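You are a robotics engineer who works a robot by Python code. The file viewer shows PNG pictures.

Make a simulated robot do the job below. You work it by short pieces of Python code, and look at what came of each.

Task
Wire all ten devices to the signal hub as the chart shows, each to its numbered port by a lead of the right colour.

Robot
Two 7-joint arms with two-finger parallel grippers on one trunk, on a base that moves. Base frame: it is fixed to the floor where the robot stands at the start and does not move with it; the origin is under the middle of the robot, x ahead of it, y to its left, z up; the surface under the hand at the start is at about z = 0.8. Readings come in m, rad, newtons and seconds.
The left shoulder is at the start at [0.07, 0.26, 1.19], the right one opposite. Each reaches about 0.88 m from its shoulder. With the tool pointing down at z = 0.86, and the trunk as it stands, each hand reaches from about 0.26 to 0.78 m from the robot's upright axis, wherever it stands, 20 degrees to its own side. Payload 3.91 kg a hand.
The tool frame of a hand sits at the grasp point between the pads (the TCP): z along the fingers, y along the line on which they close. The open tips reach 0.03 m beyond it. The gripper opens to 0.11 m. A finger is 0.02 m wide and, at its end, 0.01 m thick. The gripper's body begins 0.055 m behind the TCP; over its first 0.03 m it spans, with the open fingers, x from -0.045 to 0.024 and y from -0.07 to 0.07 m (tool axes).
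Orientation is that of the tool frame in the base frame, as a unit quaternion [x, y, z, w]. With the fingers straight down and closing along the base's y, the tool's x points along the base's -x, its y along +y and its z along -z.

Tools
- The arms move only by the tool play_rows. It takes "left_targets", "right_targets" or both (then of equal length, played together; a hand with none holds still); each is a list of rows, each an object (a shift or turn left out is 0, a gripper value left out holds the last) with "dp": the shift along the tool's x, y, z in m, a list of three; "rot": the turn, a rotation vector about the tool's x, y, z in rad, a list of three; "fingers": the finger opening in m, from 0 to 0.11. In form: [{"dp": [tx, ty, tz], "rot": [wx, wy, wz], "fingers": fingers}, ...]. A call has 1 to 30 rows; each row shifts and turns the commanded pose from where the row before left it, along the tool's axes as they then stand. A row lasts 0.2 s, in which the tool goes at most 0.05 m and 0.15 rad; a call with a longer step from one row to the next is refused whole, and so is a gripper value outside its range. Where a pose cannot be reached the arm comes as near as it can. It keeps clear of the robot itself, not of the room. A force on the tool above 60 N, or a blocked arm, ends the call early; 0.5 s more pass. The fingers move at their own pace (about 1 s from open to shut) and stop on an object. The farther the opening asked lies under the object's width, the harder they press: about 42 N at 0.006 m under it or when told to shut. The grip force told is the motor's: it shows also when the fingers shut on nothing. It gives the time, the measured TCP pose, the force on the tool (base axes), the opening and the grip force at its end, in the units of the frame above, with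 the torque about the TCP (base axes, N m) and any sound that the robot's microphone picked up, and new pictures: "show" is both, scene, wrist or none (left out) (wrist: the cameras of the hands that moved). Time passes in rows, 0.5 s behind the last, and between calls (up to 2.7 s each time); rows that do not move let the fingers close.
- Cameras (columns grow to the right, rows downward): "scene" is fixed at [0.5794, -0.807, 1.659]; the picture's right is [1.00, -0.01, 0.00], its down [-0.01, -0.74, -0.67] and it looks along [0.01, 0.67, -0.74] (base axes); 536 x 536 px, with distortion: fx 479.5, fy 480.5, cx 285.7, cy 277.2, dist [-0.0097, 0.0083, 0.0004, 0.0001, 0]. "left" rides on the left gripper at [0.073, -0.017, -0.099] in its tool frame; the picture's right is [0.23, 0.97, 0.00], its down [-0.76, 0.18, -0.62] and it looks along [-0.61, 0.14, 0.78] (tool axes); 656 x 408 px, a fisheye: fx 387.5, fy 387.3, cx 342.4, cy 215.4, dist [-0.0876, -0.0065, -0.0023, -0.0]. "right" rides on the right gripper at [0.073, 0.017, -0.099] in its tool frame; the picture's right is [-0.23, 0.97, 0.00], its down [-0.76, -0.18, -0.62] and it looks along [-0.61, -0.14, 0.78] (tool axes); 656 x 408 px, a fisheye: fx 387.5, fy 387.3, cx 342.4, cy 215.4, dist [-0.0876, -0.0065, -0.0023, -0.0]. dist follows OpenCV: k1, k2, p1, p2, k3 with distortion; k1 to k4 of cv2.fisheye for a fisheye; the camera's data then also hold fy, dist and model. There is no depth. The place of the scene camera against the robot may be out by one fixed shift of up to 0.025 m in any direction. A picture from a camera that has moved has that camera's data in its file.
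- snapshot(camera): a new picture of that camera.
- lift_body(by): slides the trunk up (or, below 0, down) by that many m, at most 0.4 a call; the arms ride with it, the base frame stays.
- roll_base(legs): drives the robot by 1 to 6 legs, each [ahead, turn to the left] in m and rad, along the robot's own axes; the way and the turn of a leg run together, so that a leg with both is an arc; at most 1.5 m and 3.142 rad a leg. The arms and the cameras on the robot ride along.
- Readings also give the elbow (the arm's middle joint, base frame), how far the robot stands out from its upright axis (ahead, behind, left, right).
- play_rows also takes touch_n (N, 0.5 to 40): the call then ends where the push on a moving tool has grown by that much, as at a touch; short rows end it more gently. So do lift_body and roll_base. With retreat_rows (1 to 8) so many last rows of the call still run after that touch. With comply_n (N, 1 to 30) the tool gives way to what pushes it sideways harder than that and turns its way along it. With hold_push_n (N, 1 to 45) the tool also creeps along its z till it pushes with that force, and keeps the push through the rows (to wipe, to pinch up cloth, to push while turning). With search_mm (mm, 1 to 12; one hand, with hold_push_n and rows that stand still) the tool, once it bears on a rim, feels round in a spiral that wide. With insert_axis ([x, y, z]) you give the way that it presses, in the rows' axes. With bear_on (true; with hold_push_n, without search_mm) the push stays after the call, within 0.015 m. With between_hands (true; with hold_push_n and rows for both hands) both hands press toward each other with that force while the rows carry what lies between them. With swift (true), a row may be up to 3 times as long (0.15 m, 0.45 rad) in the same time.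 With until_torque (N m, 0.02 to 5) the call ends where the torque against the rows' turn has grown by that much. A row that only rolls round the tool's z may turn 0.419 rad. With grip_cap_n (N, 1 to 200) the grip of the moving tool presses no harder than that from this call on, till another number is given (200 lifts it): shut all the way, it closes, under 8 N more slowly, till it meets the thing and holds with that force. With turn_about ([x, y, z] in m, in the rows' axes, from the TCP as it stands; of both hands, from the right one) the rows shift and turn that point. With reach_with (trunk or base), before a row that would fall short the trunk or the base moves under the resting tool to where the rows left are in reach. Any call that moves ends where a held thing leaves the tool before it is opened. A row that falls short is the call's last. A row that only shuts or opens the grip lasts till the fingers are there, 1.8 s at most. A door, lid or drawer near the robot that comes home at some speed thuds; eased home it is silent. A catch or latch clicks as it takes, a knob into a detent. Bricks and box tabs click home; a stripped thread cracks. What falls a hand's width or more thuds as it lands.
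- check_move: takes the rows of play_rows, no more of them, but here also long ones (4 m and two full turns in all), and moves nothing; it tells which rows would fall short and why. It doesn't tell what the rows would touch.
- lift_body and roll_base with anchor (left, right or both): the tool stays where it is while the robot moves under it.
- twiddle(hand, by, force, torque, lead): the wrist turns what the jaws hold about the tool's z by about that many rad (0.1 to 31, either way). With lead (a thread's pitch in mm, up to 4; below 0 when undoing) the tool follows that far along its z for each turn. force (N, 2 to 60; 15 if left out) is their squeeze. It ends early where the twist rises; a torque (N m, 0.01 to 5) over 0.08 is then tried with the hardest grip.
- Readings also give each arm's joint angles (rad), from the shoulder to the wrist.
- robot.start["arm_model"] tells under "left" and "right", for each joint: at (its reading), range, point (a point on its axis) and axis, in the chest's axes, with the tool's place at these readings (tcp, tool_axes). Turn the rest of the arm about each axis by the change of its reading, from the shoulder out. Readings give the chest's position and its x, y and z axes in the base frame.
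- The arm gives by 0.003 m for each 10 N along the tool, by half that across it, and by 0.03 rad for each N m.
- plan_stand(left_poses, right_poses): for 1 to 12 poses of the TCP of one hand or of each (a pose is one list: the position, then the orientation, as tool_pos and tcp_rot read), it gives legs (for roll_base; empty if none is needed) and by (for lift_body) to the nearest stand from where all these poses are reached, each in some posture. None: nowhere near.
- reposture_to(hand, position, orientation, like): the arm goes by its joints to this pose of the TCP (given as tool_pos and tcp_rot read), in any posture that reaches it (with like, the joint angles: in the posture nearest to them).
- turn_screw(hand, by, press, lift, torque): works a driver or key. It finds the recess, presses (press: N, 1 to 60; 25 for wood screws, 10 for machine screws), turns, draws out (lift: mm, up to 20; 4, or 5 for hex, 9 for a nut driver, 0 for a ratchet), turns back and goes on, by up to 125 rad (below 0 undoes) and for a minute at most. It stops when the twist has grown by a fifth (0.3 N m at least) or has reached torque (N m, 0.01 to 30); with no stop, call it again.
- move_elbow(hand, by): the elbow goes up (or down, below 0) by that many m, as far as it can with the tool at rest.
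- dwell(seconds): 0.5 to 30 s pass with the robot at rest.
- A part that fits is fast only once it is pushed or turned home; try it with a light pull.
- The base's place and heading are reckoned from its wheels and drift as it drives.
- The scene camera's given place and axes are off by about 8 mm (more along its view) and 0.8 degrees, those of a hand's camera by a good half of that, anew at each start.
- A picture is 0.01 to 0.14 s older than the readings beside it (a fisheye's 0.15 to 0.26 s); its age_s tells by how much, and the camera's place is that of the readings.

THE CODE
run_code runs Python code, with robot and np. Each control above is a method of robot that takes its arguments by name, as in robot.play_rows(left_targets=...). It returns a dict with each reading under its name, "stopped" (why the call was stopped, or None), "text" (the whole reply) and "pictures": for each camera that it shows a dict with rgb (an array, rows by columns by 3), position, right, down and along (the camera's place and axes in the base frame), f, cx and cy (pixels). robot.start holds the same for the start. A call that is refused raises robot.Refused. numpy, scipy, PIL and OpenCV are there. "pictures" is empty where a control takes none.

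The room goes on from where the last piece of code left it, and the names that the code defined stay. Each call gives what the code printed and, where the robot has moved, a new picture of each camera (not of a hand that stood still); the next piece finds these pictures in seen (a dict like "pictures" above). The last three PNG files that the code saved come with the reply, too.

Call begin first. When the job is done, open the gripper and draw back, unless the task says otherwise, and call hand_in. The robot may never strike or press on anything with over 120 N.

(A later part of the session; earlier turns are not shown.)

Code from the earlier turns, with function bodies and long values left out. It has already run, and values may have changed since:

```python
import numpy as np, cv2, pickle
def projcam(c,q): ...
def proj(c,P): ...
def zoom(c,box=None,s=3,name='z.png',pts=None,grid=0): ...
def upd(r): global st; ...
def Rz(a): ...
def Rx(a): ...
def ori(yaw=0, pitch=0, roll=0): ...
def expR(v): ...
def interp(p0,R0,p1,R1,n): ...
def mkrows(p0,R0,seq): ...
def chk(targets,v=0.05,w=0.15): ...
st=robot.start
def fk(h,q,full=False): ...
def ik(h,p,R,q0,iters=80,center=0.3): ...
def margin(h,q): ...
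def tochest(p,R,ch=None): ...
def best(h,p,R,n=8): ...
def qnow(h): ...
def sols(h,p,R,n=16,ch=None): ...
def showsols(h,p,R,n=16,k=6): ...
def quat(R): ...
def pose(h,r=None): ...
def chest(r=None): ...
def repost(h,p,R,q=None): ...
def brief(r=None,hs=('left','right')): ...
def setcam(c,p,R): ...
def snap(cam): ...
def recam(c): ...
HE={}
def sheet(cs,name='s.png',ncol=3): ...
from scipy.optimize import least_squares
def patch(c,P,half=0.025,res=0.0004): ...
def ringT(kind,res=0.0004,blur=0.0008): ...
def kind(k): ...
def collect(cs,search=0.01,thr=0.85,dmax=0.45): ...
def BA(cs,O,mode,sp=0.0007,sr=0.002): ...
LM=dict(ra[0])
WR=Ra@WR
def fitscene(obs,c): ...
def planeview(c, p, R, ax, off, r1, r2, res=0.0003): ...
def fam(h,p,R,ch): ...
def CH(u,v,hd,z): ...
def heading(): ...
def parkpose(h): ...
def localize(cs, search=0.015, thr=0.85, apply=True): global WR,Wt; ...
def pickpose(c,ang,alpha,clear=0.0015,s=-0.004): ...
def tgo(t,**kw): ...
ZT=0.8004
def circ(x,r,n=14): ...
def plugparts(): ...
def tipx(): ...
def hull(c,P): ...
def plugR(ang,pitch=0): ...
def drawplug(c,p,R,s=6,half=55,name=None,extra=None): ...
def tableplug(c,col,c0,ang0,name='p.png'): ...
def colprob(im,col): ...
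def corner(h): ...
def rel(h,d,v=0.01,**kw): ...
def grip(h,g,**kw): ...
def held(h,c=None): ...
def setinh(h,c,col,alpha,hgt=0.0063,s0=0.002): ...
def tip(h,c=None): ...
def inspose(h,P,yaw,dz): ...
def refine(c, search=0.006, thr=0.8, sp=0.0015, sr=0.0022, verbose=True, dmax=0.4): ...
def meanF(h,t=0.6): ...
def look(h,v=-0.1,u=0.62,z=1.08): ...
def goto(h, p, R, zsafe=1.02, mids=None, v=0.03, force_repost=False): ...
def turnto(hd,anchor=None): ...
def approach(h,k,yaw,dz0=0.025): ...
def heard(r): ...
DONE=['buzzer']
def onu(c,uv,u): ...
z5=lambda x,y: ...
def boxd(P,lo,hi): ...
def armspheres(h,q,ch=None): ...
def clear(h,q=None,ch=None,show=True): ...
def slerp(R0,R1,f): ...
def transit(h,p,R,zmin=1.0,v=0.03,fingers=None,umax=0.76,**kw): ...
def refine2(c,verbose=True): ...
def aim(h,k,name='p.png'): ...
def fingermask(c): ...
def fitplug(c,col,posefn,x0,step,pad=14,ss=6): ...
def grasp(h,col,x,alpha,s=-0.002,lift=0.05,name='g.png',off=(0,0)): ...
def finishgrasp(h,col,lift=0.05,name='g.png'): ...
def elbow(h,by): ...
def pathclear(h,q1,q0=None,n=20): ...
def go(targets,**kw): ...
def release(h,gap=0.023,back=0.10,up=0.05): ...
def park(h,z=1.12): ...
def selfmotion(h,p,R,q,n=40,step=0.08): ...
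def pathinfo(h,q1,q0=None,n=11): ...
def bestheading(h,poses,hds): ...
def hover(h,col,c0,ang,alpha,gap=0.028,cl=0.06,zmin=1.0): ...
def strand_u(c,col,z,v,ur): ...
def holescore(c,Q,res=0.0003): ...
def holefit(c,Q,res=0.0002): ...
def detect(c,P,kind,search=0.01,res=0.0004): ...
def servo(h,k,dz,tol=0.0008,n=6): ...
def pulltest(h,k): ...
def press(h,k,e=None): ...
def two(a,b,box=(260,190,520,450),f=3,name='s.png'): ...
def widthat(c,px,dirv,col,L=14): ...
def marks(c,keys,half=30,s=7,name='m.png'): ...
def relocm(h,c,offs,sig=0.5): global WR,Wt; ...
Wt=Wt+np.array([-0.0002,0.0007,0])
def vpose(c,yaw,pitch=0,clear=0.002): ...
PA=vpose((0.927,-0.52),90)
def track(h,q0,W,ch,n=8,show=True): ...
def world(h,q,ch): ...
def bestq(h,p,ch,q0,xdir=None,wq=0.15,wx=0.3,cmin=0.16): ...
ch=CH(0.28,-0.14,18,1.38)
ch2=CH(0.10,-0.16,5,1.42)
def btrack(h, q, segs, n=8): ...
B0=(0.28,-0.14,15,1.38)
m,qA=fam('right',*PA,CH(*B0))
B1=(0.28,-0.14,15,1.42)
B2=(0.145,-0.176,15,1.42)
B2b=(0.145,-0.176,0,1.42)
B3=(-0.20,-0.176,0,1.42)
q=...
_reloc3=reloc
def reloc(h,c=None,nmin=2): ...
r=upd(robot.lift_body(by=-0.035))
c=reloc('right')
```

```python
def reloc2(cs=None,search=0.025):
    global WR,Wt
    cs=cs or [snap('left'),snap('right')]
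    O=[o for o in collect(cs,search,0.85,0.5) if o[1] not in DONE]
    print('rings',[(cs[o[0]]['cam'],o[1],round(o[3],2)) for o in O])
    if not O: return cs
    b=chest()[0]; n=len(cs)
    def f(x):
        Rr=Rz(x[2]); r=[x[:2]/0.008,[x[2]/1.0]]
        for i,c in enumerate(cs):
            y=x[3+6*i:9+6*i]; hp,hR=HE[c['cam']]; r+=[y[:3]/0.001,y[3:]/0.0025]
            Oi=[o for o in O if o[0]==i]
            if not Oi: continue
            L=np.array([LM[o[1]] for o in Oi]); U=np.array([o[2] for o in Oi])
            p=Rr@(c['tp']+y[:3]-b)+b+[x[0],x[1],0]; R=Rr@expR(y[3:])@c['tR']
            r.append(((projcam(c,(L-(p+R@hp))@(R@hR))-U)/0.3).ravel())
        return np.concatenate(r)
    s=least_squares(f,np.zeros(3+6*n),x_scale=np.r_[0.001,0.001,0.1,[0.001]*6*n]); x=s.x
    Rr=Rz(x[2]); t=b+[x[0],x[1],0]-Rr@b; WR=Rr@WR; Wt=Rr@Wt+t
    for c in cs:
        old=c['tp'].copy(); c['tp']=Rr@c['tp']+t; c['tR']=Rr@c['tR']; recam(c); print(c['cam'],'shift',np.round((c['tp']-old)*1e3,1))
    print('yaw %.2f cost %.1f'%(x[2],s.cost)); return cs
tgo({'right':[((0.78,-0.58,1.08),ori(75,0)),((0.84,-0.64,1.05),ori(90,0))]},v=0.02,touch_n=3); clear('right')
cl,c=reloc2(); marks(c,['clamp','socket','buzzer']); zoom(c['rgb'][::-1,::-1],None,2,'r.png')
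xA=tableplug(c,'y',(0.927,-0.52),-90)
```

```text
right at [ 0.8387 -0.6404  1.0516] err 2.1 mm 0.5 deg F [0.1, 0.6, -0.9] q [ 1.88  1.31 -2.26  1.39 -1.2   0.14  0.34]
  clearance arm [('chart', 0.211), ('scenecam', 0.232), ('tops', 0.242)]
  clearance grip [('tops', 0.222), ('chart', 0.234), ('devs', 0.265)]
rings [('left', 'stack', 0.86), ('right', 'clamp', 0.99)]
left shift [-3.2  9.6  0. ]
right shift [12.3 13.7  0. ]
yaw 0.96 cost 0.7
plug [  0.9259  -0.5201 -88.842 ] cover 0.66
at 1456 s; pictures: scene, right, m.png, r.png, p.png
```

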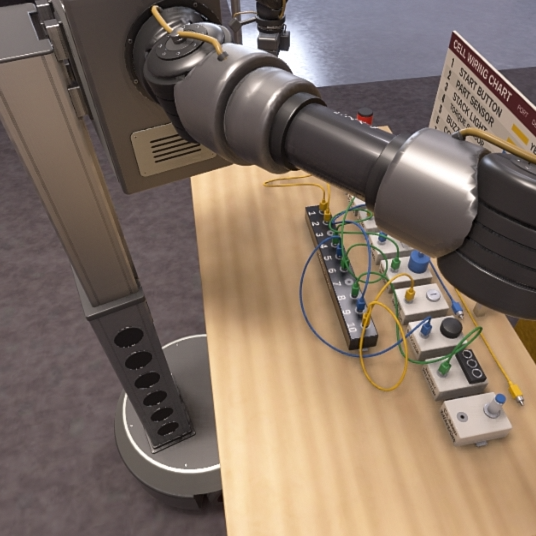

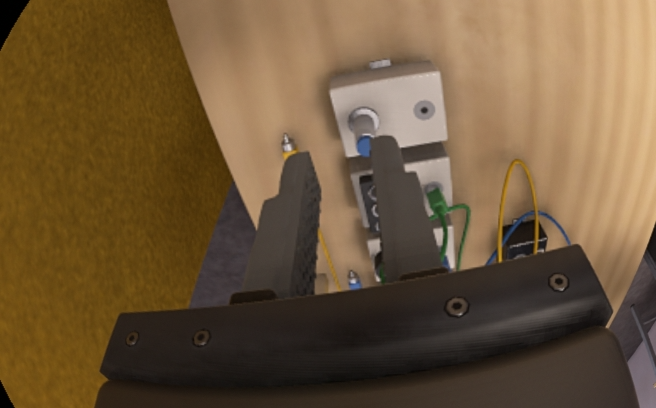

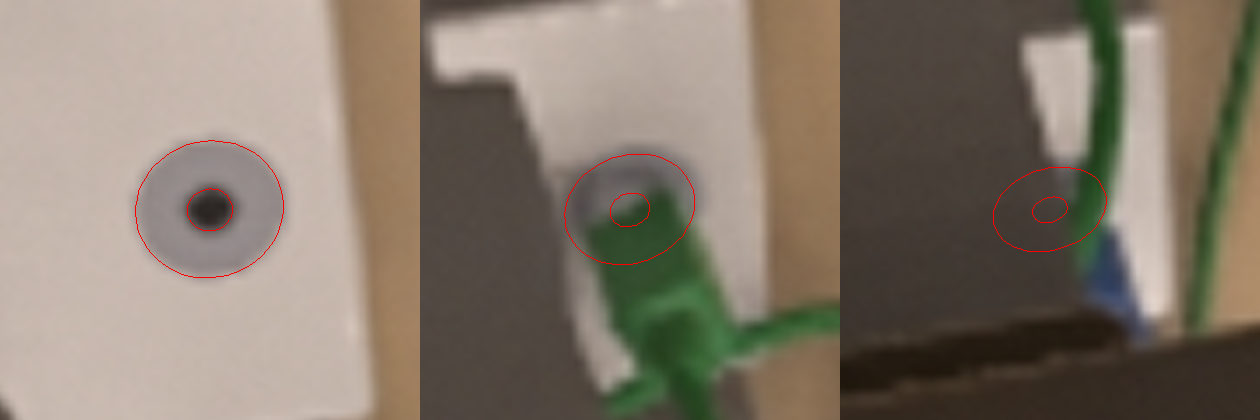

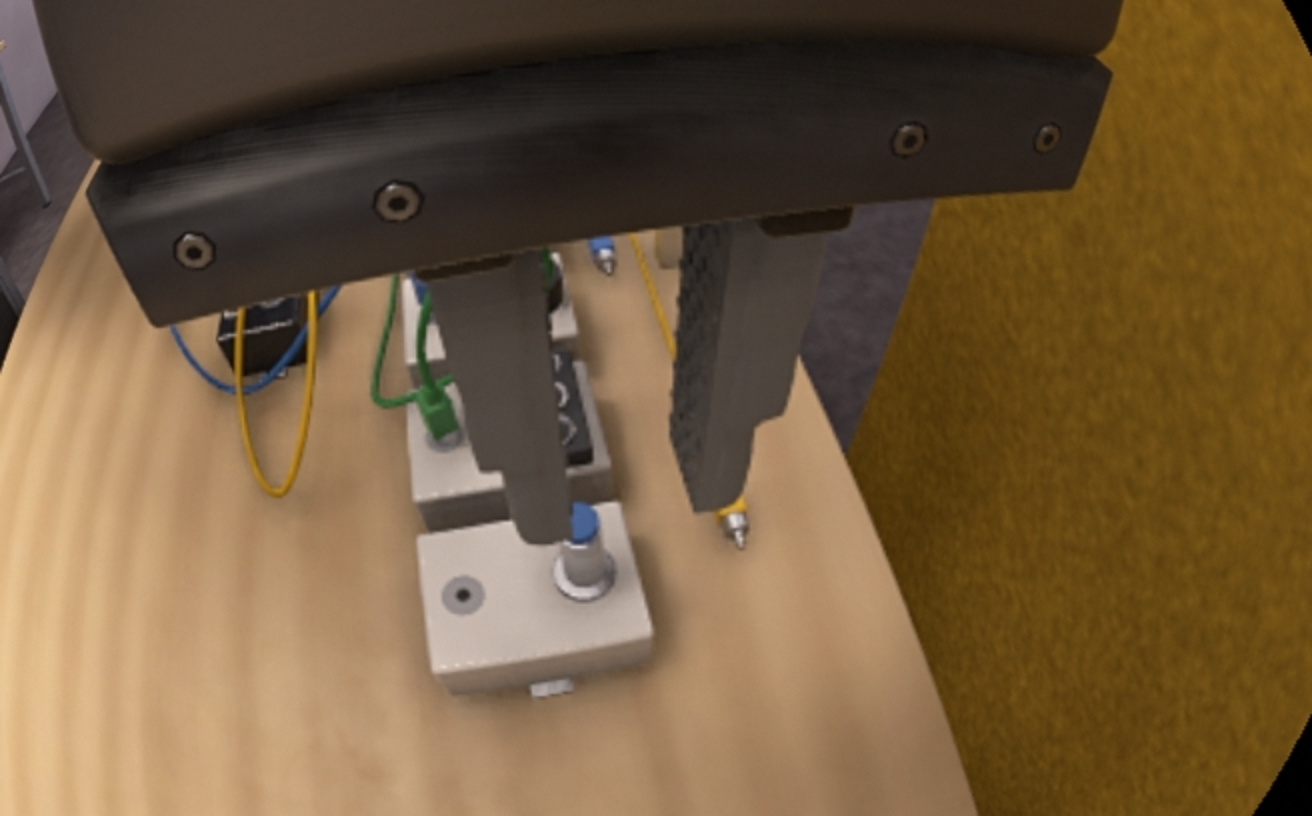

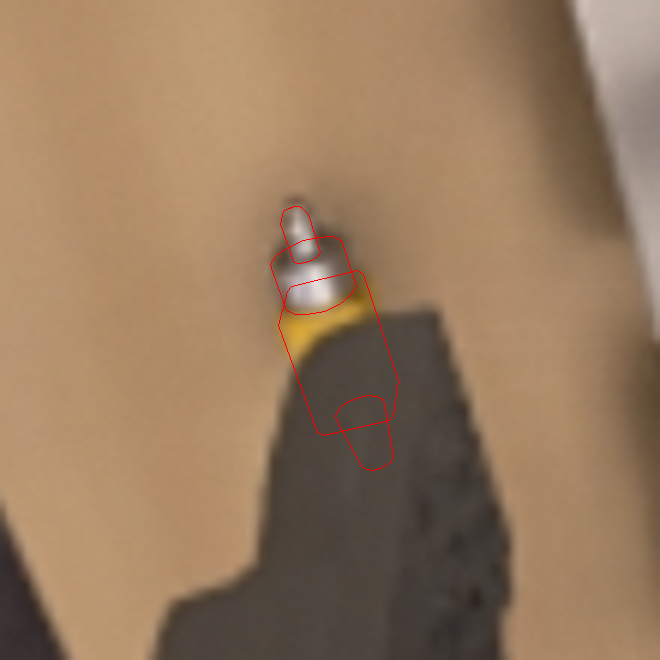

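```python
print(fam('right',*vpose(xA,90),chest()))
W=[((0.926,-0.60,1.0),ori(90,0)),((0.926,-0.535,0.91),ori(90,0))]
print(chk({'right':W+[vpose(xA,90)]}))
tgo({'right':W},v=0.012,touch_n=3,fingers={'right':0.028}); clear('right')
c=snap('right'); xA=tableplug(c,'y',xA,-90); zoom(c['rgb'][::-1,::-1],None,2,'r.png')
```

```text
(0.5344673410400153, array([ 1.0581,  0.7334, -1.782 ,  0.5849, -0.9316,  0.2205,  0.245 ]))
every row is in reach
right at [ 0.927  -0.531   0.9096] err 4.1 mm 0.1 deg F [-0.5, 0.5, -0.5] q [ 1.34  0.9  -2.09  0.98 -0.9   0.24  0.48]
  clearance arm [('chart', 0.078), ('tops', 0.106), ('devs', 0.149)]
  clearance grip [('tops', 0.077), ('chart', 0.116), ('devs', 0.123)]
plug [  0.9264  -0.5168 -89.0725] cover 0.97
at 1465 s; pictures: scene, right, p.png, r.png
```

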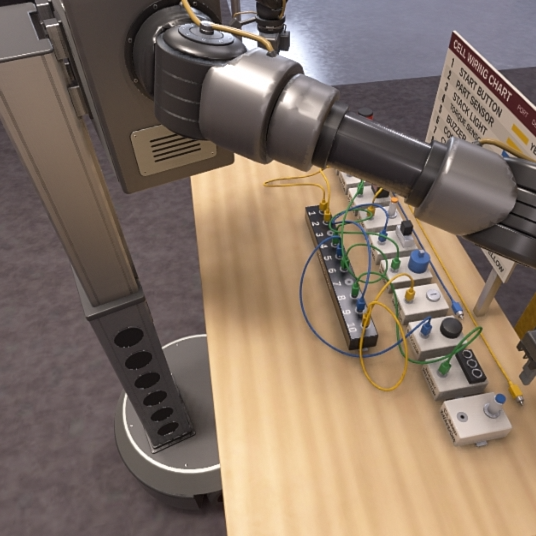

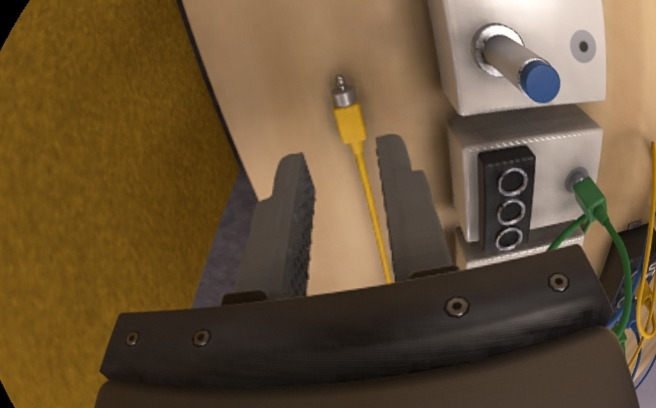

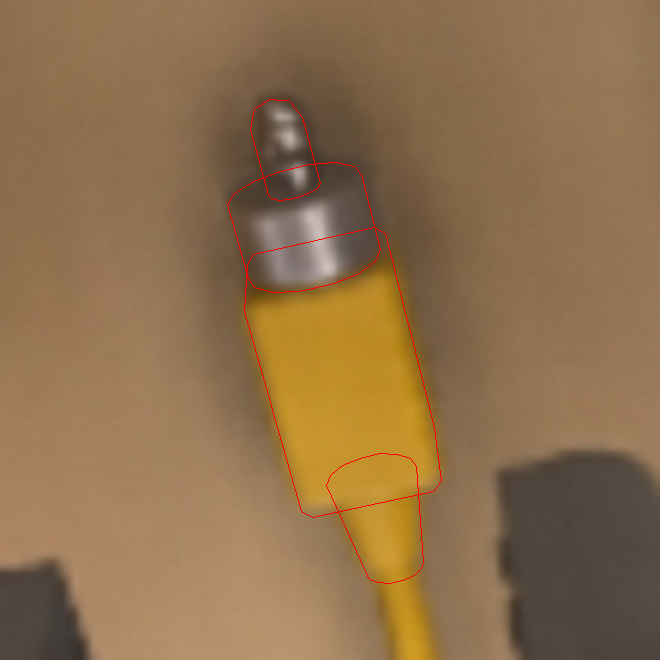

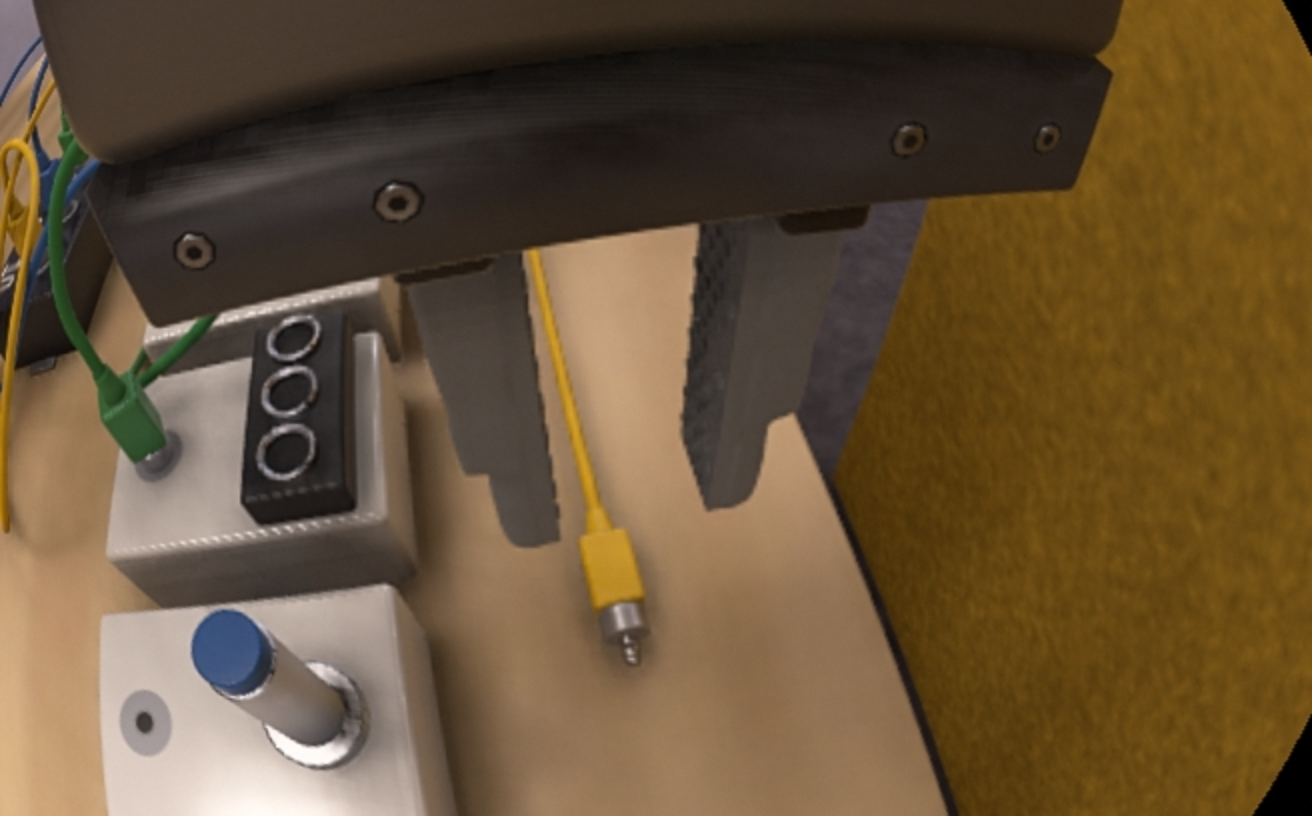

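```python
def vgrasp(h,col,x,pitch=0):
    for cl in (0.025,0.005):
        p,R=vpose(x,x[2]-180,pitch,cl)
        r=tgo({h:[(p,R)]},v=0.007,w=0.04,quiet=True,touch_n=4)
        if r['stopped']: raise RuntimeError('touch on the way down')
        upd(robot.dwell(seconds=0.5)); c=snap(h); x=tableplug(c,col,x,x[2])
    p,R=pose(h); pt,_=vpose(x,x[2]-180,pitch,-0.002)
    r=upd(robot.play_rows(**{h+'_targets':mkrows(p,R,interp(p,R,pt,R,9))},touch_n=2.5))
    print('touch',r['stopped'],'tip height %.1f'%((pose(h)[0][2]+0.03*pose(h)[1][2,2]-ZT)*1e3))
    rel(h,[0,0,0.001]); grip(h,0.0)
    if not 0.012<st[h+'_finger_gap']<0.0155: raise RuntimeError('odd gap')
    rel(h,[0,0,0.02],v=0.01,touch_n=4); clear(h)
vgrasp('right','y',xA)
c=snap('right'); zoom(c['rgb'][::-1,::-1],None,2,'r.png')
```

```text
plug [  0.9287  -0.519  -89.1417] cover 0.98
plug [  0.9274  -0.52   -89.2177] cover 0.97
touch stopped in row 9 (right hand): the force on the tool changed by as much as was asked; the commanded pose now lies on the row's line, as far along as the tool got tip height -0.4
right p [ 0.9287 -0.5198  0.8307] F [-0.1 -0.8  1.1] T [-0.03, -0.01, 0.0] gap 0.0132 42.1 q [ 1.13  0.73 -2.09  0.67 -0.76  0.36  0.44]
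  clearance arm [('tops', 0.057), ('chart', 0.063), ('devs', 0.095)]
  clearance grip [('tops', 0.02), ('devs', 0.066), ('chart', 0.106)]
at 1475 s; pictures: scene, right, p.png, r.png
```

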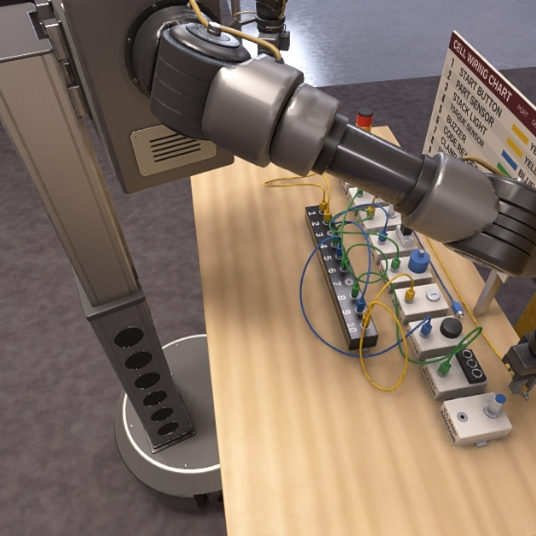

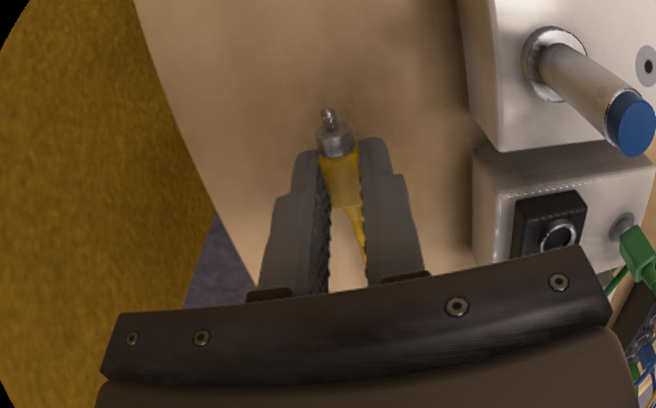

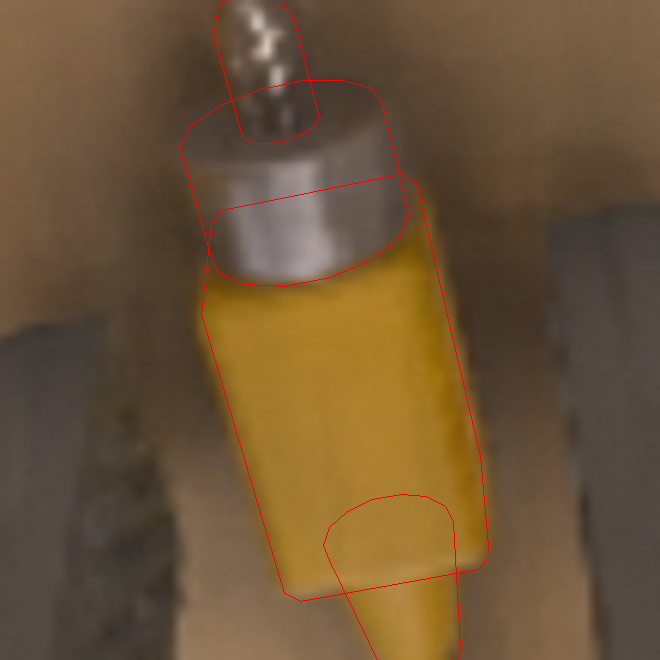

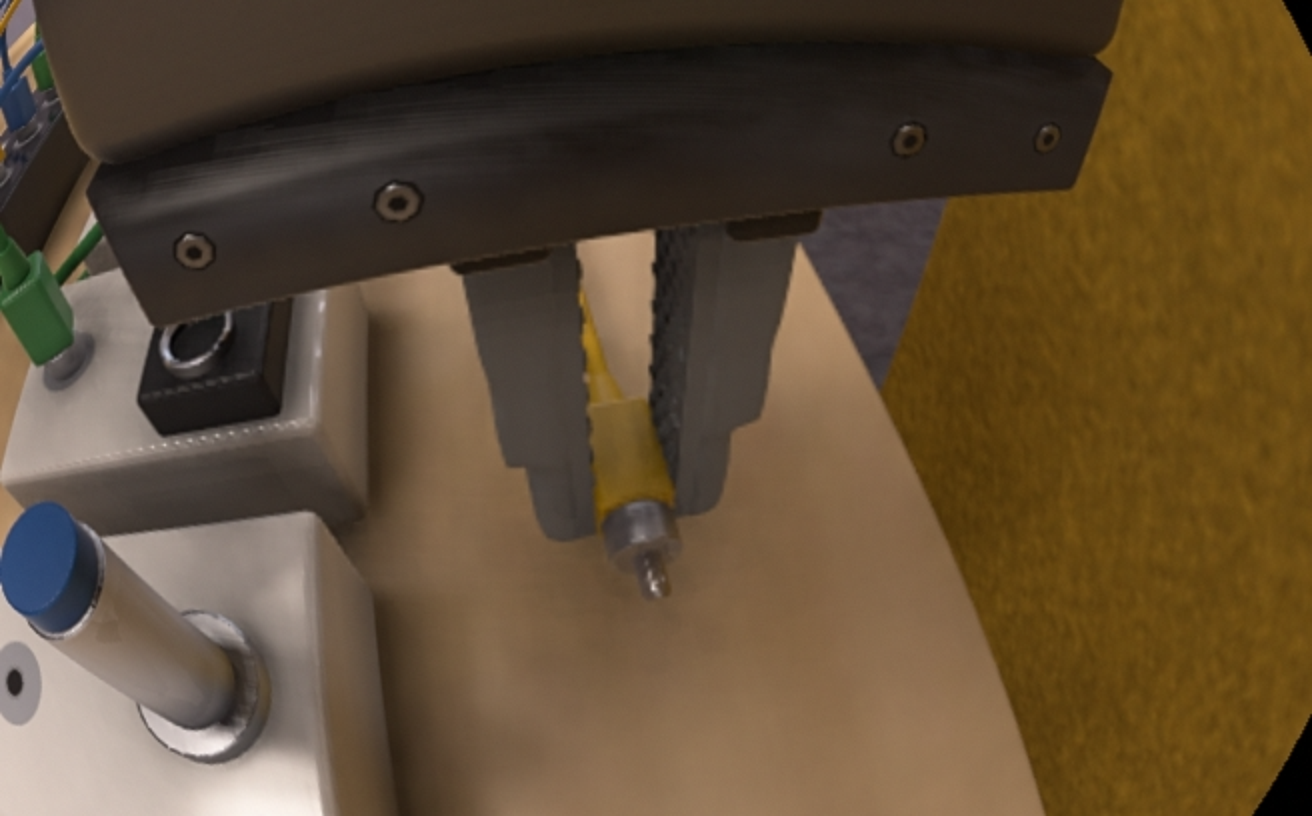

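```python
W=[((0.92,-0.54,0.93),ori(90,0)),((0.915,-0.62,1.0),ori(90,0))]
tgo({'right':W},v=0.015,touch_n=3); clear('right'); S1=snap('scene')
r=upd(robot.lift_body(by=0.04,touch_n=4)); print(chest()[0])
W=[((0.91,-0.63,1.08),ori(78,15)),((0.895,-0.64,1.14),ori(60,35))]
tgo({'right':W},v=0.015,touch_n=3); clear('right')
c=snap('right'); S=snap('scene'); two(S1,S,box=(300,170,536,406)); zoom(c['rgb'][::-1,::-1],None,2,'r.png')
```

```text
right at [ 0.9141 -0.6187  0.9992] err 1.7 mm 0.5 deg F [0.6, -0.1, 1.1] q [ 1.53  1.09 -2.06  1.   -1.11  0.25  0.26]
  clearance arm [('chart', 0.159), ('tops', 0.192), ('devs', 0.234)]
  clearance grip [('tops', 0.168), ('chart', 0.201), ('devs', 0.213)]
[ 0.2751 -0.109   1.4207]
right at [ 0.895  -0.6416  1.1389] err 1.9 mm 0.3 deg F [-0.3, 0.6, -0.1] q [ 1.57  1.44 -1.8   1.08 -1.04  0.65  0.58]
  clearance arm [('scenecam', 0.202), ('chart', 0.292), ('tops', 0.323)]
  clearance grip [('chart', 0.262), ('tops', 0.294), ('devs', 0.335)]
at 1491 s; pictures: scene, right, left, s.png, r.png
```

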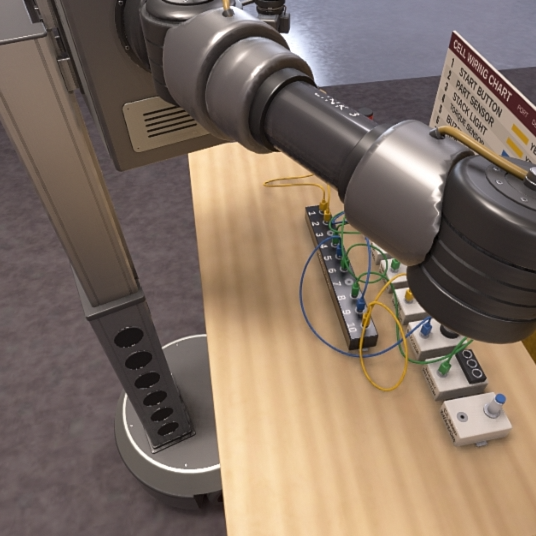

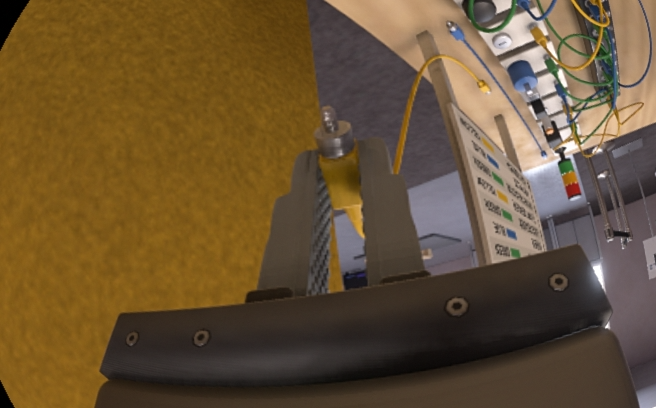

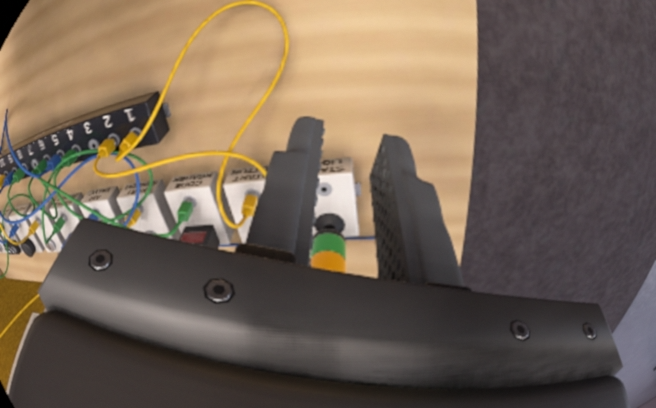

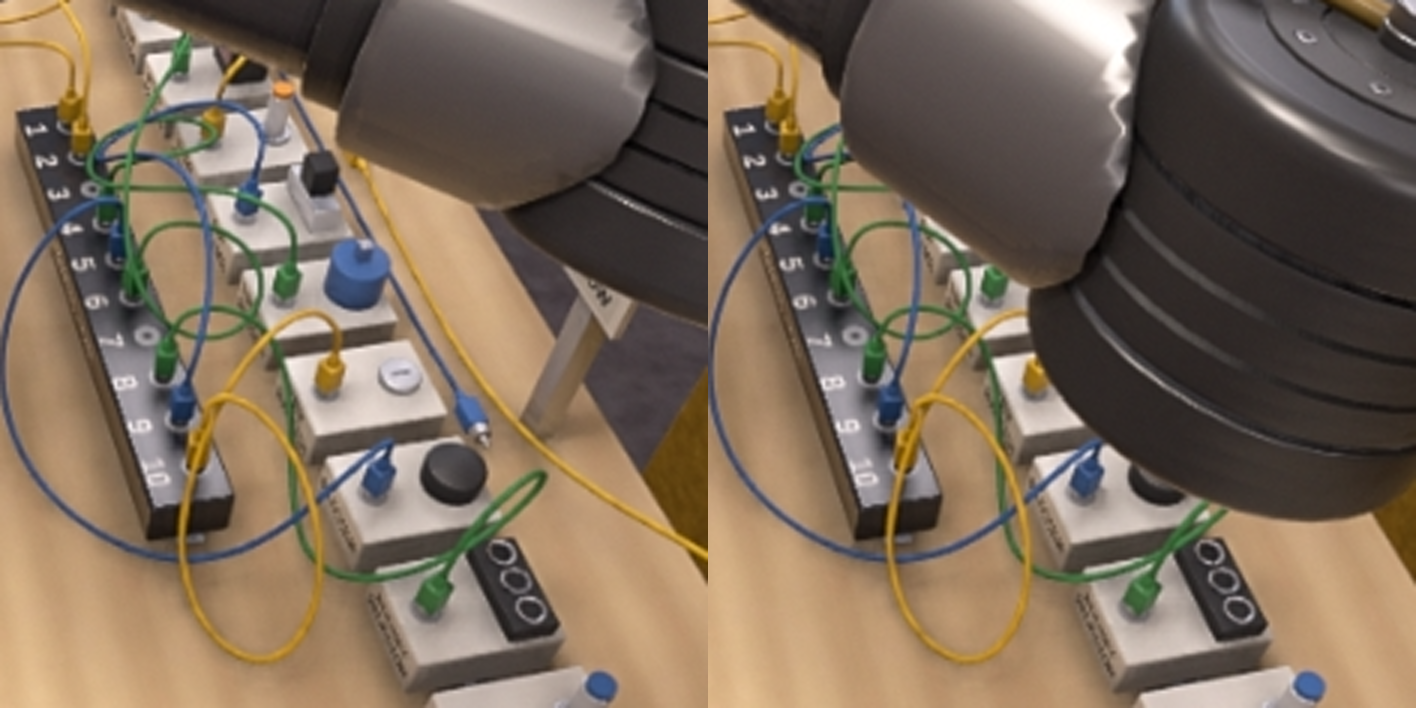

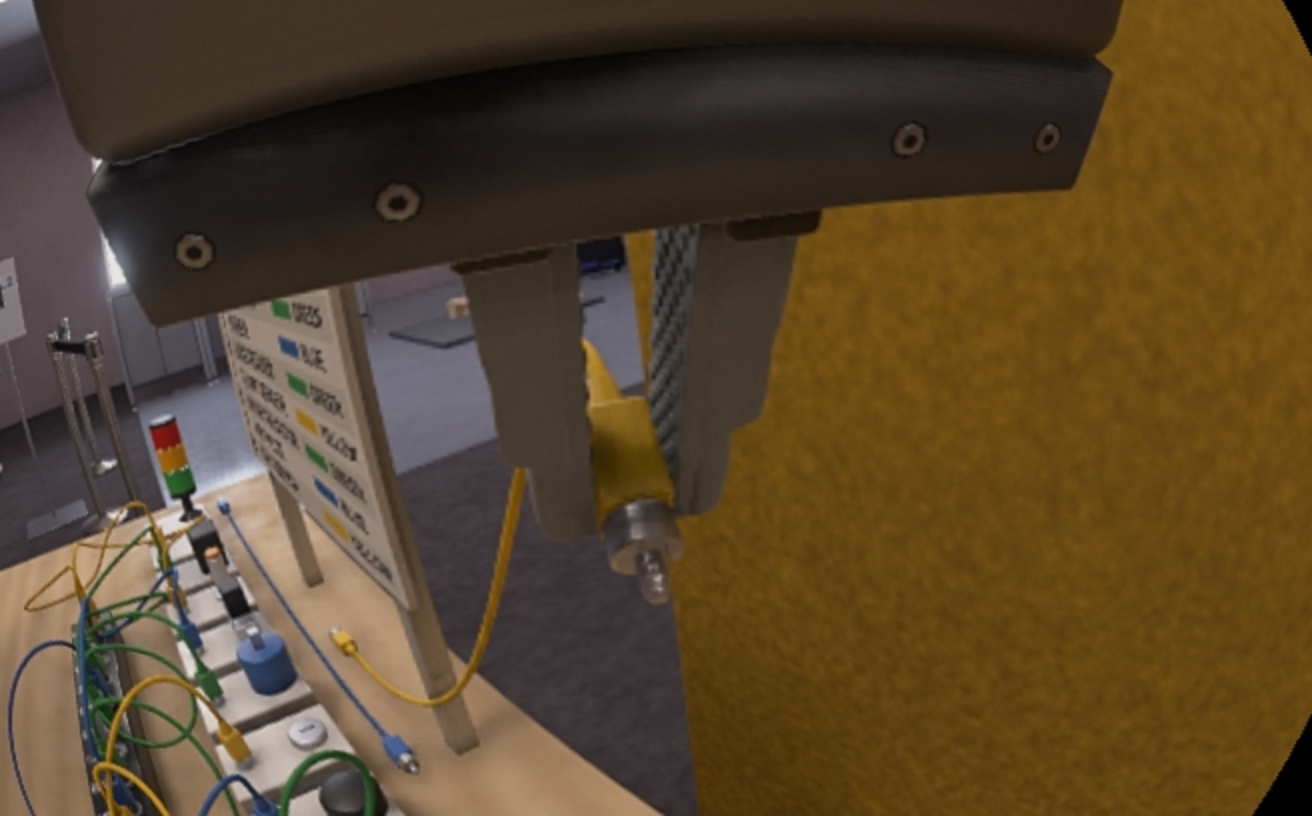

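```python
tgo({'right':[((0.865,-0.64,1.14),ori(60,35))]},v=0.015,touch_n=3,quiet=True)
turnto(0,'right')
r=upd(robot.roll_base(legs=[[-0.12,0]],anchor='right')); print(r['stopped'],chest()[0]); brief(hs=('right',)); clear('right')
W=[((0.855,-0.645,1.22),ori(55,45))]
print(chk({'right':W})); tgo({'right':W},v=0.012,touch_n=2.5); clear('right'); print(WR@np.array(st['right_elbow'])+Wt)
c=snap('right'); zoom(c['rgb'][::-1,::-1],None,2,'r.png'); cl=snap('left')
```

```text
heading 0.2 chest [ 0.275  -0.109   1.4212] None
None [ 0.1811 -0.1079  1.4211]
right p [ 0.8674 -0.6376  1.1408] F [ 0.  -0.5 -0.8] T [-0.02, 0.01, 0.02] gap 0.0132 41.8 q [ 1.5   0.61 -2.34  0.26 -0.56  1.27  0.92]
  clearance arm [('chart', 0.286), ('scenecam', 0.289), ('tops', 0.322)]
  clearance grip [('chart', 0.264), ('tops', 0.296), ('devs', 0.335)]
every row is in reach
right at [ 0.8561 -0.6449  1.2187] err 1.7 mm 0.1 deg F [-0.3, -0.2, 0.5] q [ 1.69  0.82 -2.08  0.57 -0.83  1.07  0.79]
  clearance arm [('scenecam', 0.193), ('chart', 0.321), ('tops', 0.391)]
  clearance grip [('chart', 0.29), ('tops', 0.366), ('devs', 0.4)]
[ 0.5325 -0.6294  1.4358]
at 1502 s; pictures: scene, right, left, r.png
```

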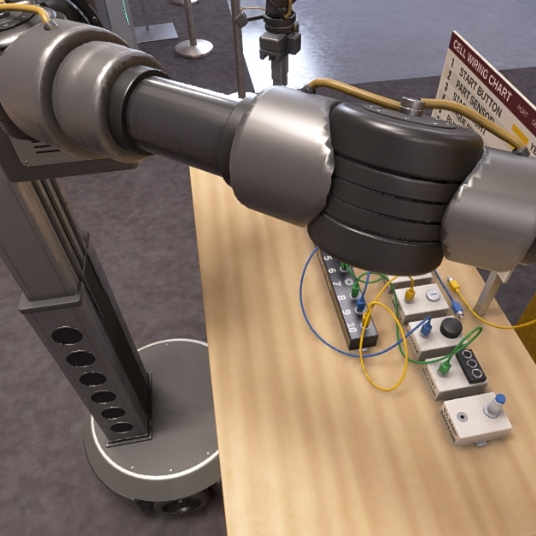

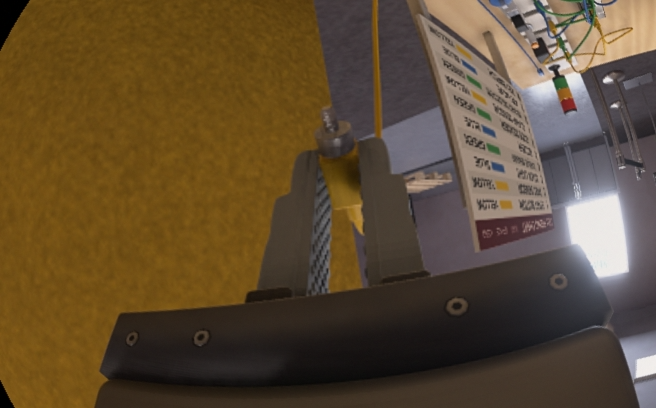

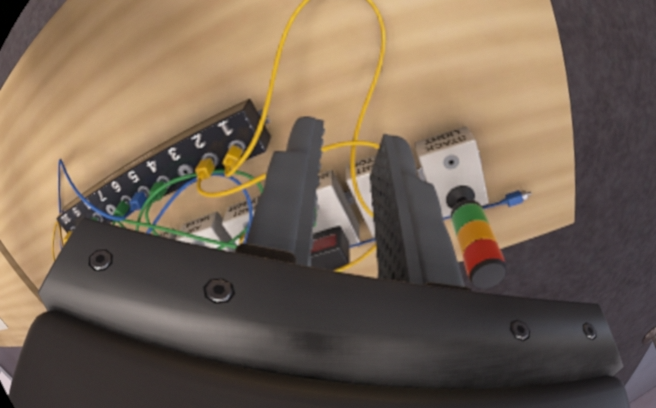

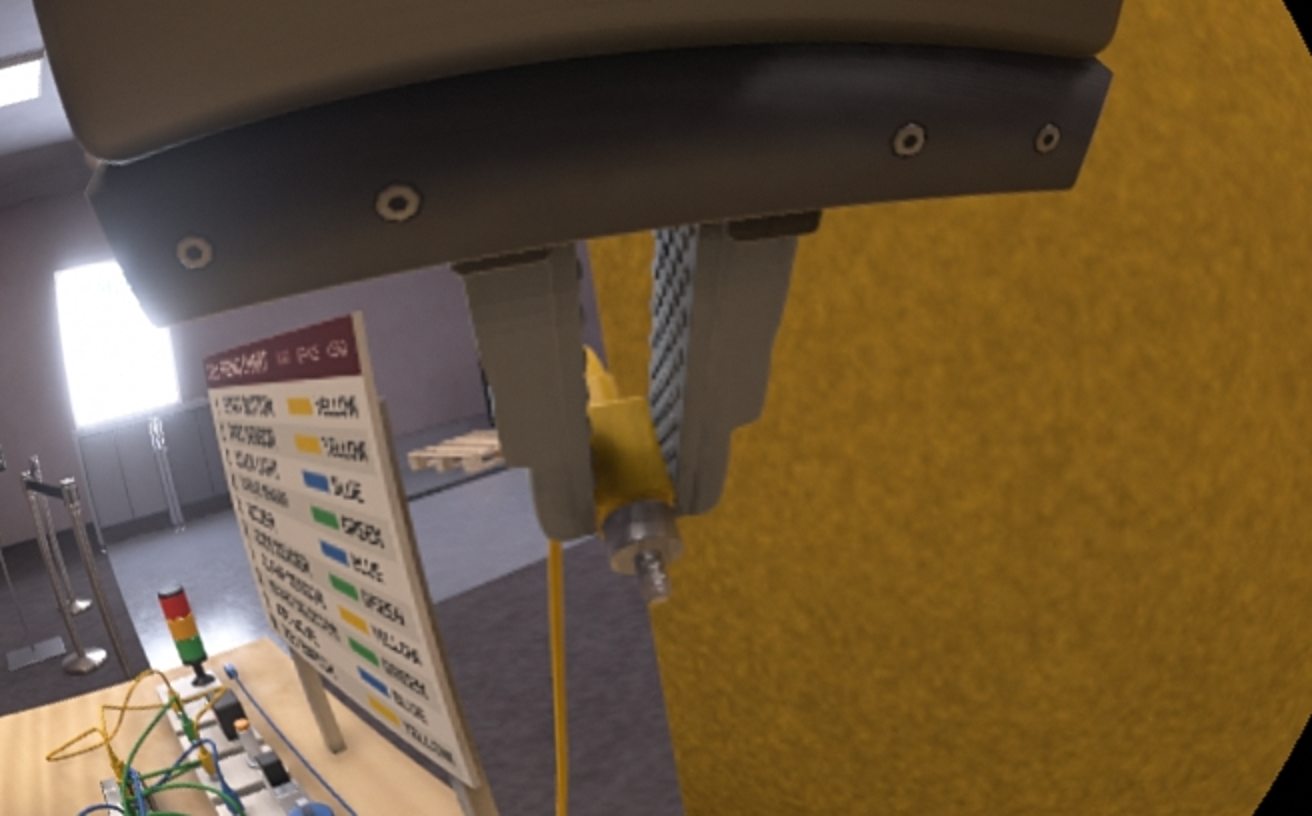

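```python
W=[((0.83,-0.645,1.30),ori(48,55))]
tgo({'right':W},v=0.008,touch_n=2.5); clear('right'); S1=snap('scene')
W=[((0.82,-0.64,1.37),ori(40,62))]
print(chk({'right':W}))
tgo({'right':W},v=0.008,touch_n=2.5); clear('right'); print(WR@np.array(st['right_elbow'])+Wt)
S=snap('scene'); two(S1,S,box=(336,230,536,430),f=4); cl=snap('left')
```

```text
right at [ 0.8278 -0.6442  1.3014] err 2.8 mm 0.1 deg F [0.9, -0.4, -0.7] q [ 1.74  1.11 -1.68  0.99 -0.94  0.76  0.92]
  clearance arm [('scenecam', 0.124), ('chart', 0.352), ('tops', 0.46)]
  clearance grip [('chart', 0.319), ('scenecam', 0.396), ('tops', 0.425)]
every row is in reach
right at [ 0.8217 -0.6413  1.3701] err 2.1 mm 0.4 deg F [-0.1, 0.1, -0.3] q [ 1.73  1.23 -1.47  1.21 -0.88  0.59  1.16]
  clearance arm [('scenecam', 0.112), ('chart', 0.373), ('tops', 0.516)]
  clearance grip [('chart', 0.341), ('scenecam', 0.354), ('tops', 0.47)]
[ 0.406  -0.7163  1.4488]
at 1513 s; pictures: scene, right, s.png
```

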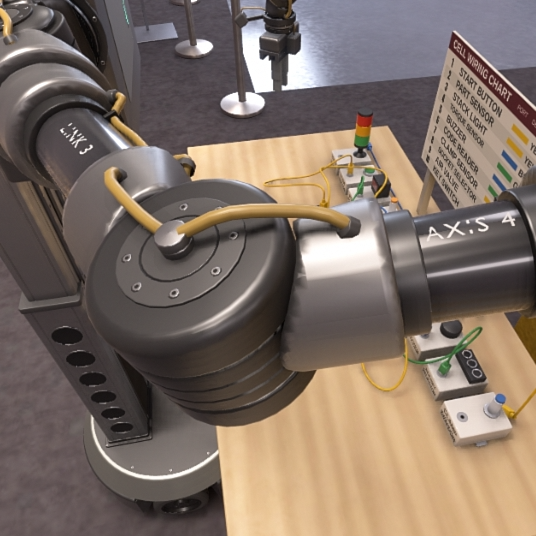

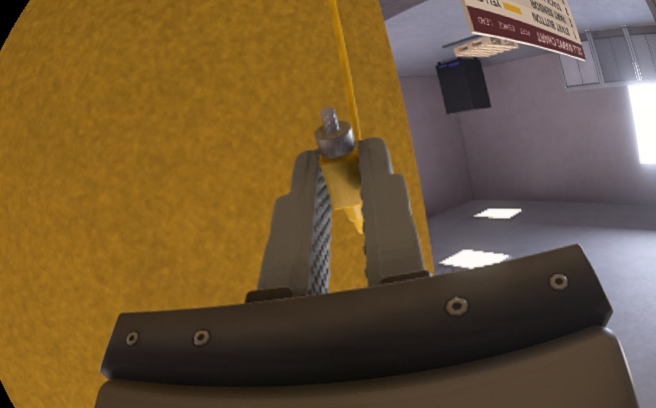

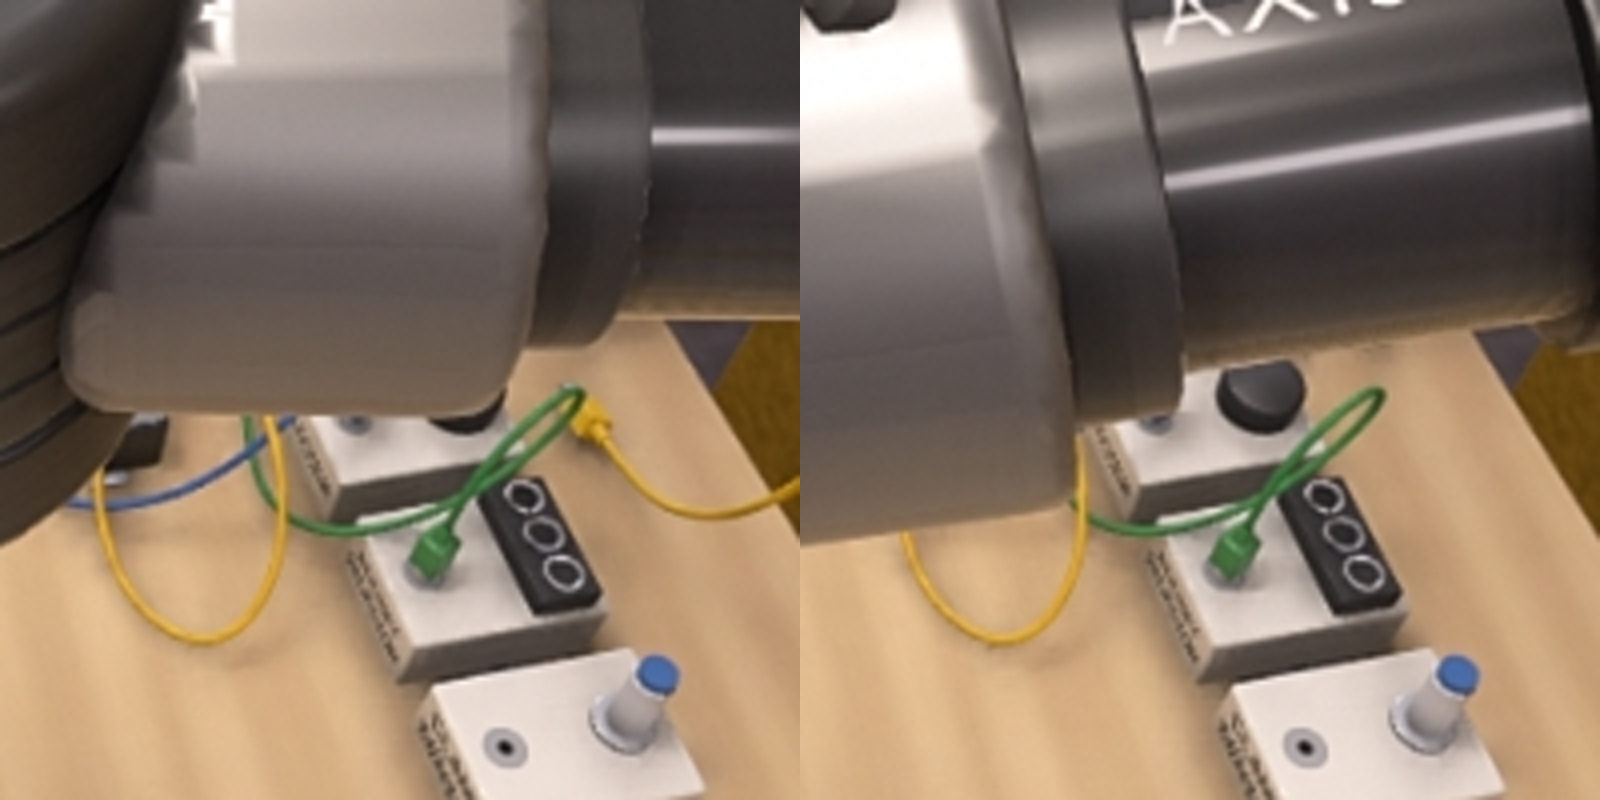

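```python
tgo({'right':[((0.82,-0.63,1.46),ori(36,68))]},v=0.01,touch_n=2.5); clear('right'); print(WR@np.array(st['right_elbow'])+Wt)
ims=[]
for i in range(6):
    upd(robot.dwell(seconds=0.9 if i else 6)); S=snap('scene'); ims.append(cv2.resize(S['rgb'][300:480,396:536],None,fx=3,fy=3,interpolation=cv2.INTER_CUBIC))
sheet(ims,'s.png',3)
```

```text
right at [ 0.8194 -0.6291  1.4577] err 2.5 mm 0.5 deg F [-0.8, -0.1, -0.7] q [ 1.82  1.25 -1.37  1.29 -0.91  0.5   1.29]
  clearance arm [('scenecam', 0.094), ('chart', 0.402), ('table', 0.575)]
  clearance grip [('scenecam', 0.312), ('chart', 0.368), ('tops', 0.536)]
[ 0.3949 -0.718   1.4674]
at 1532 s; pictures: scene, right, s.png
```

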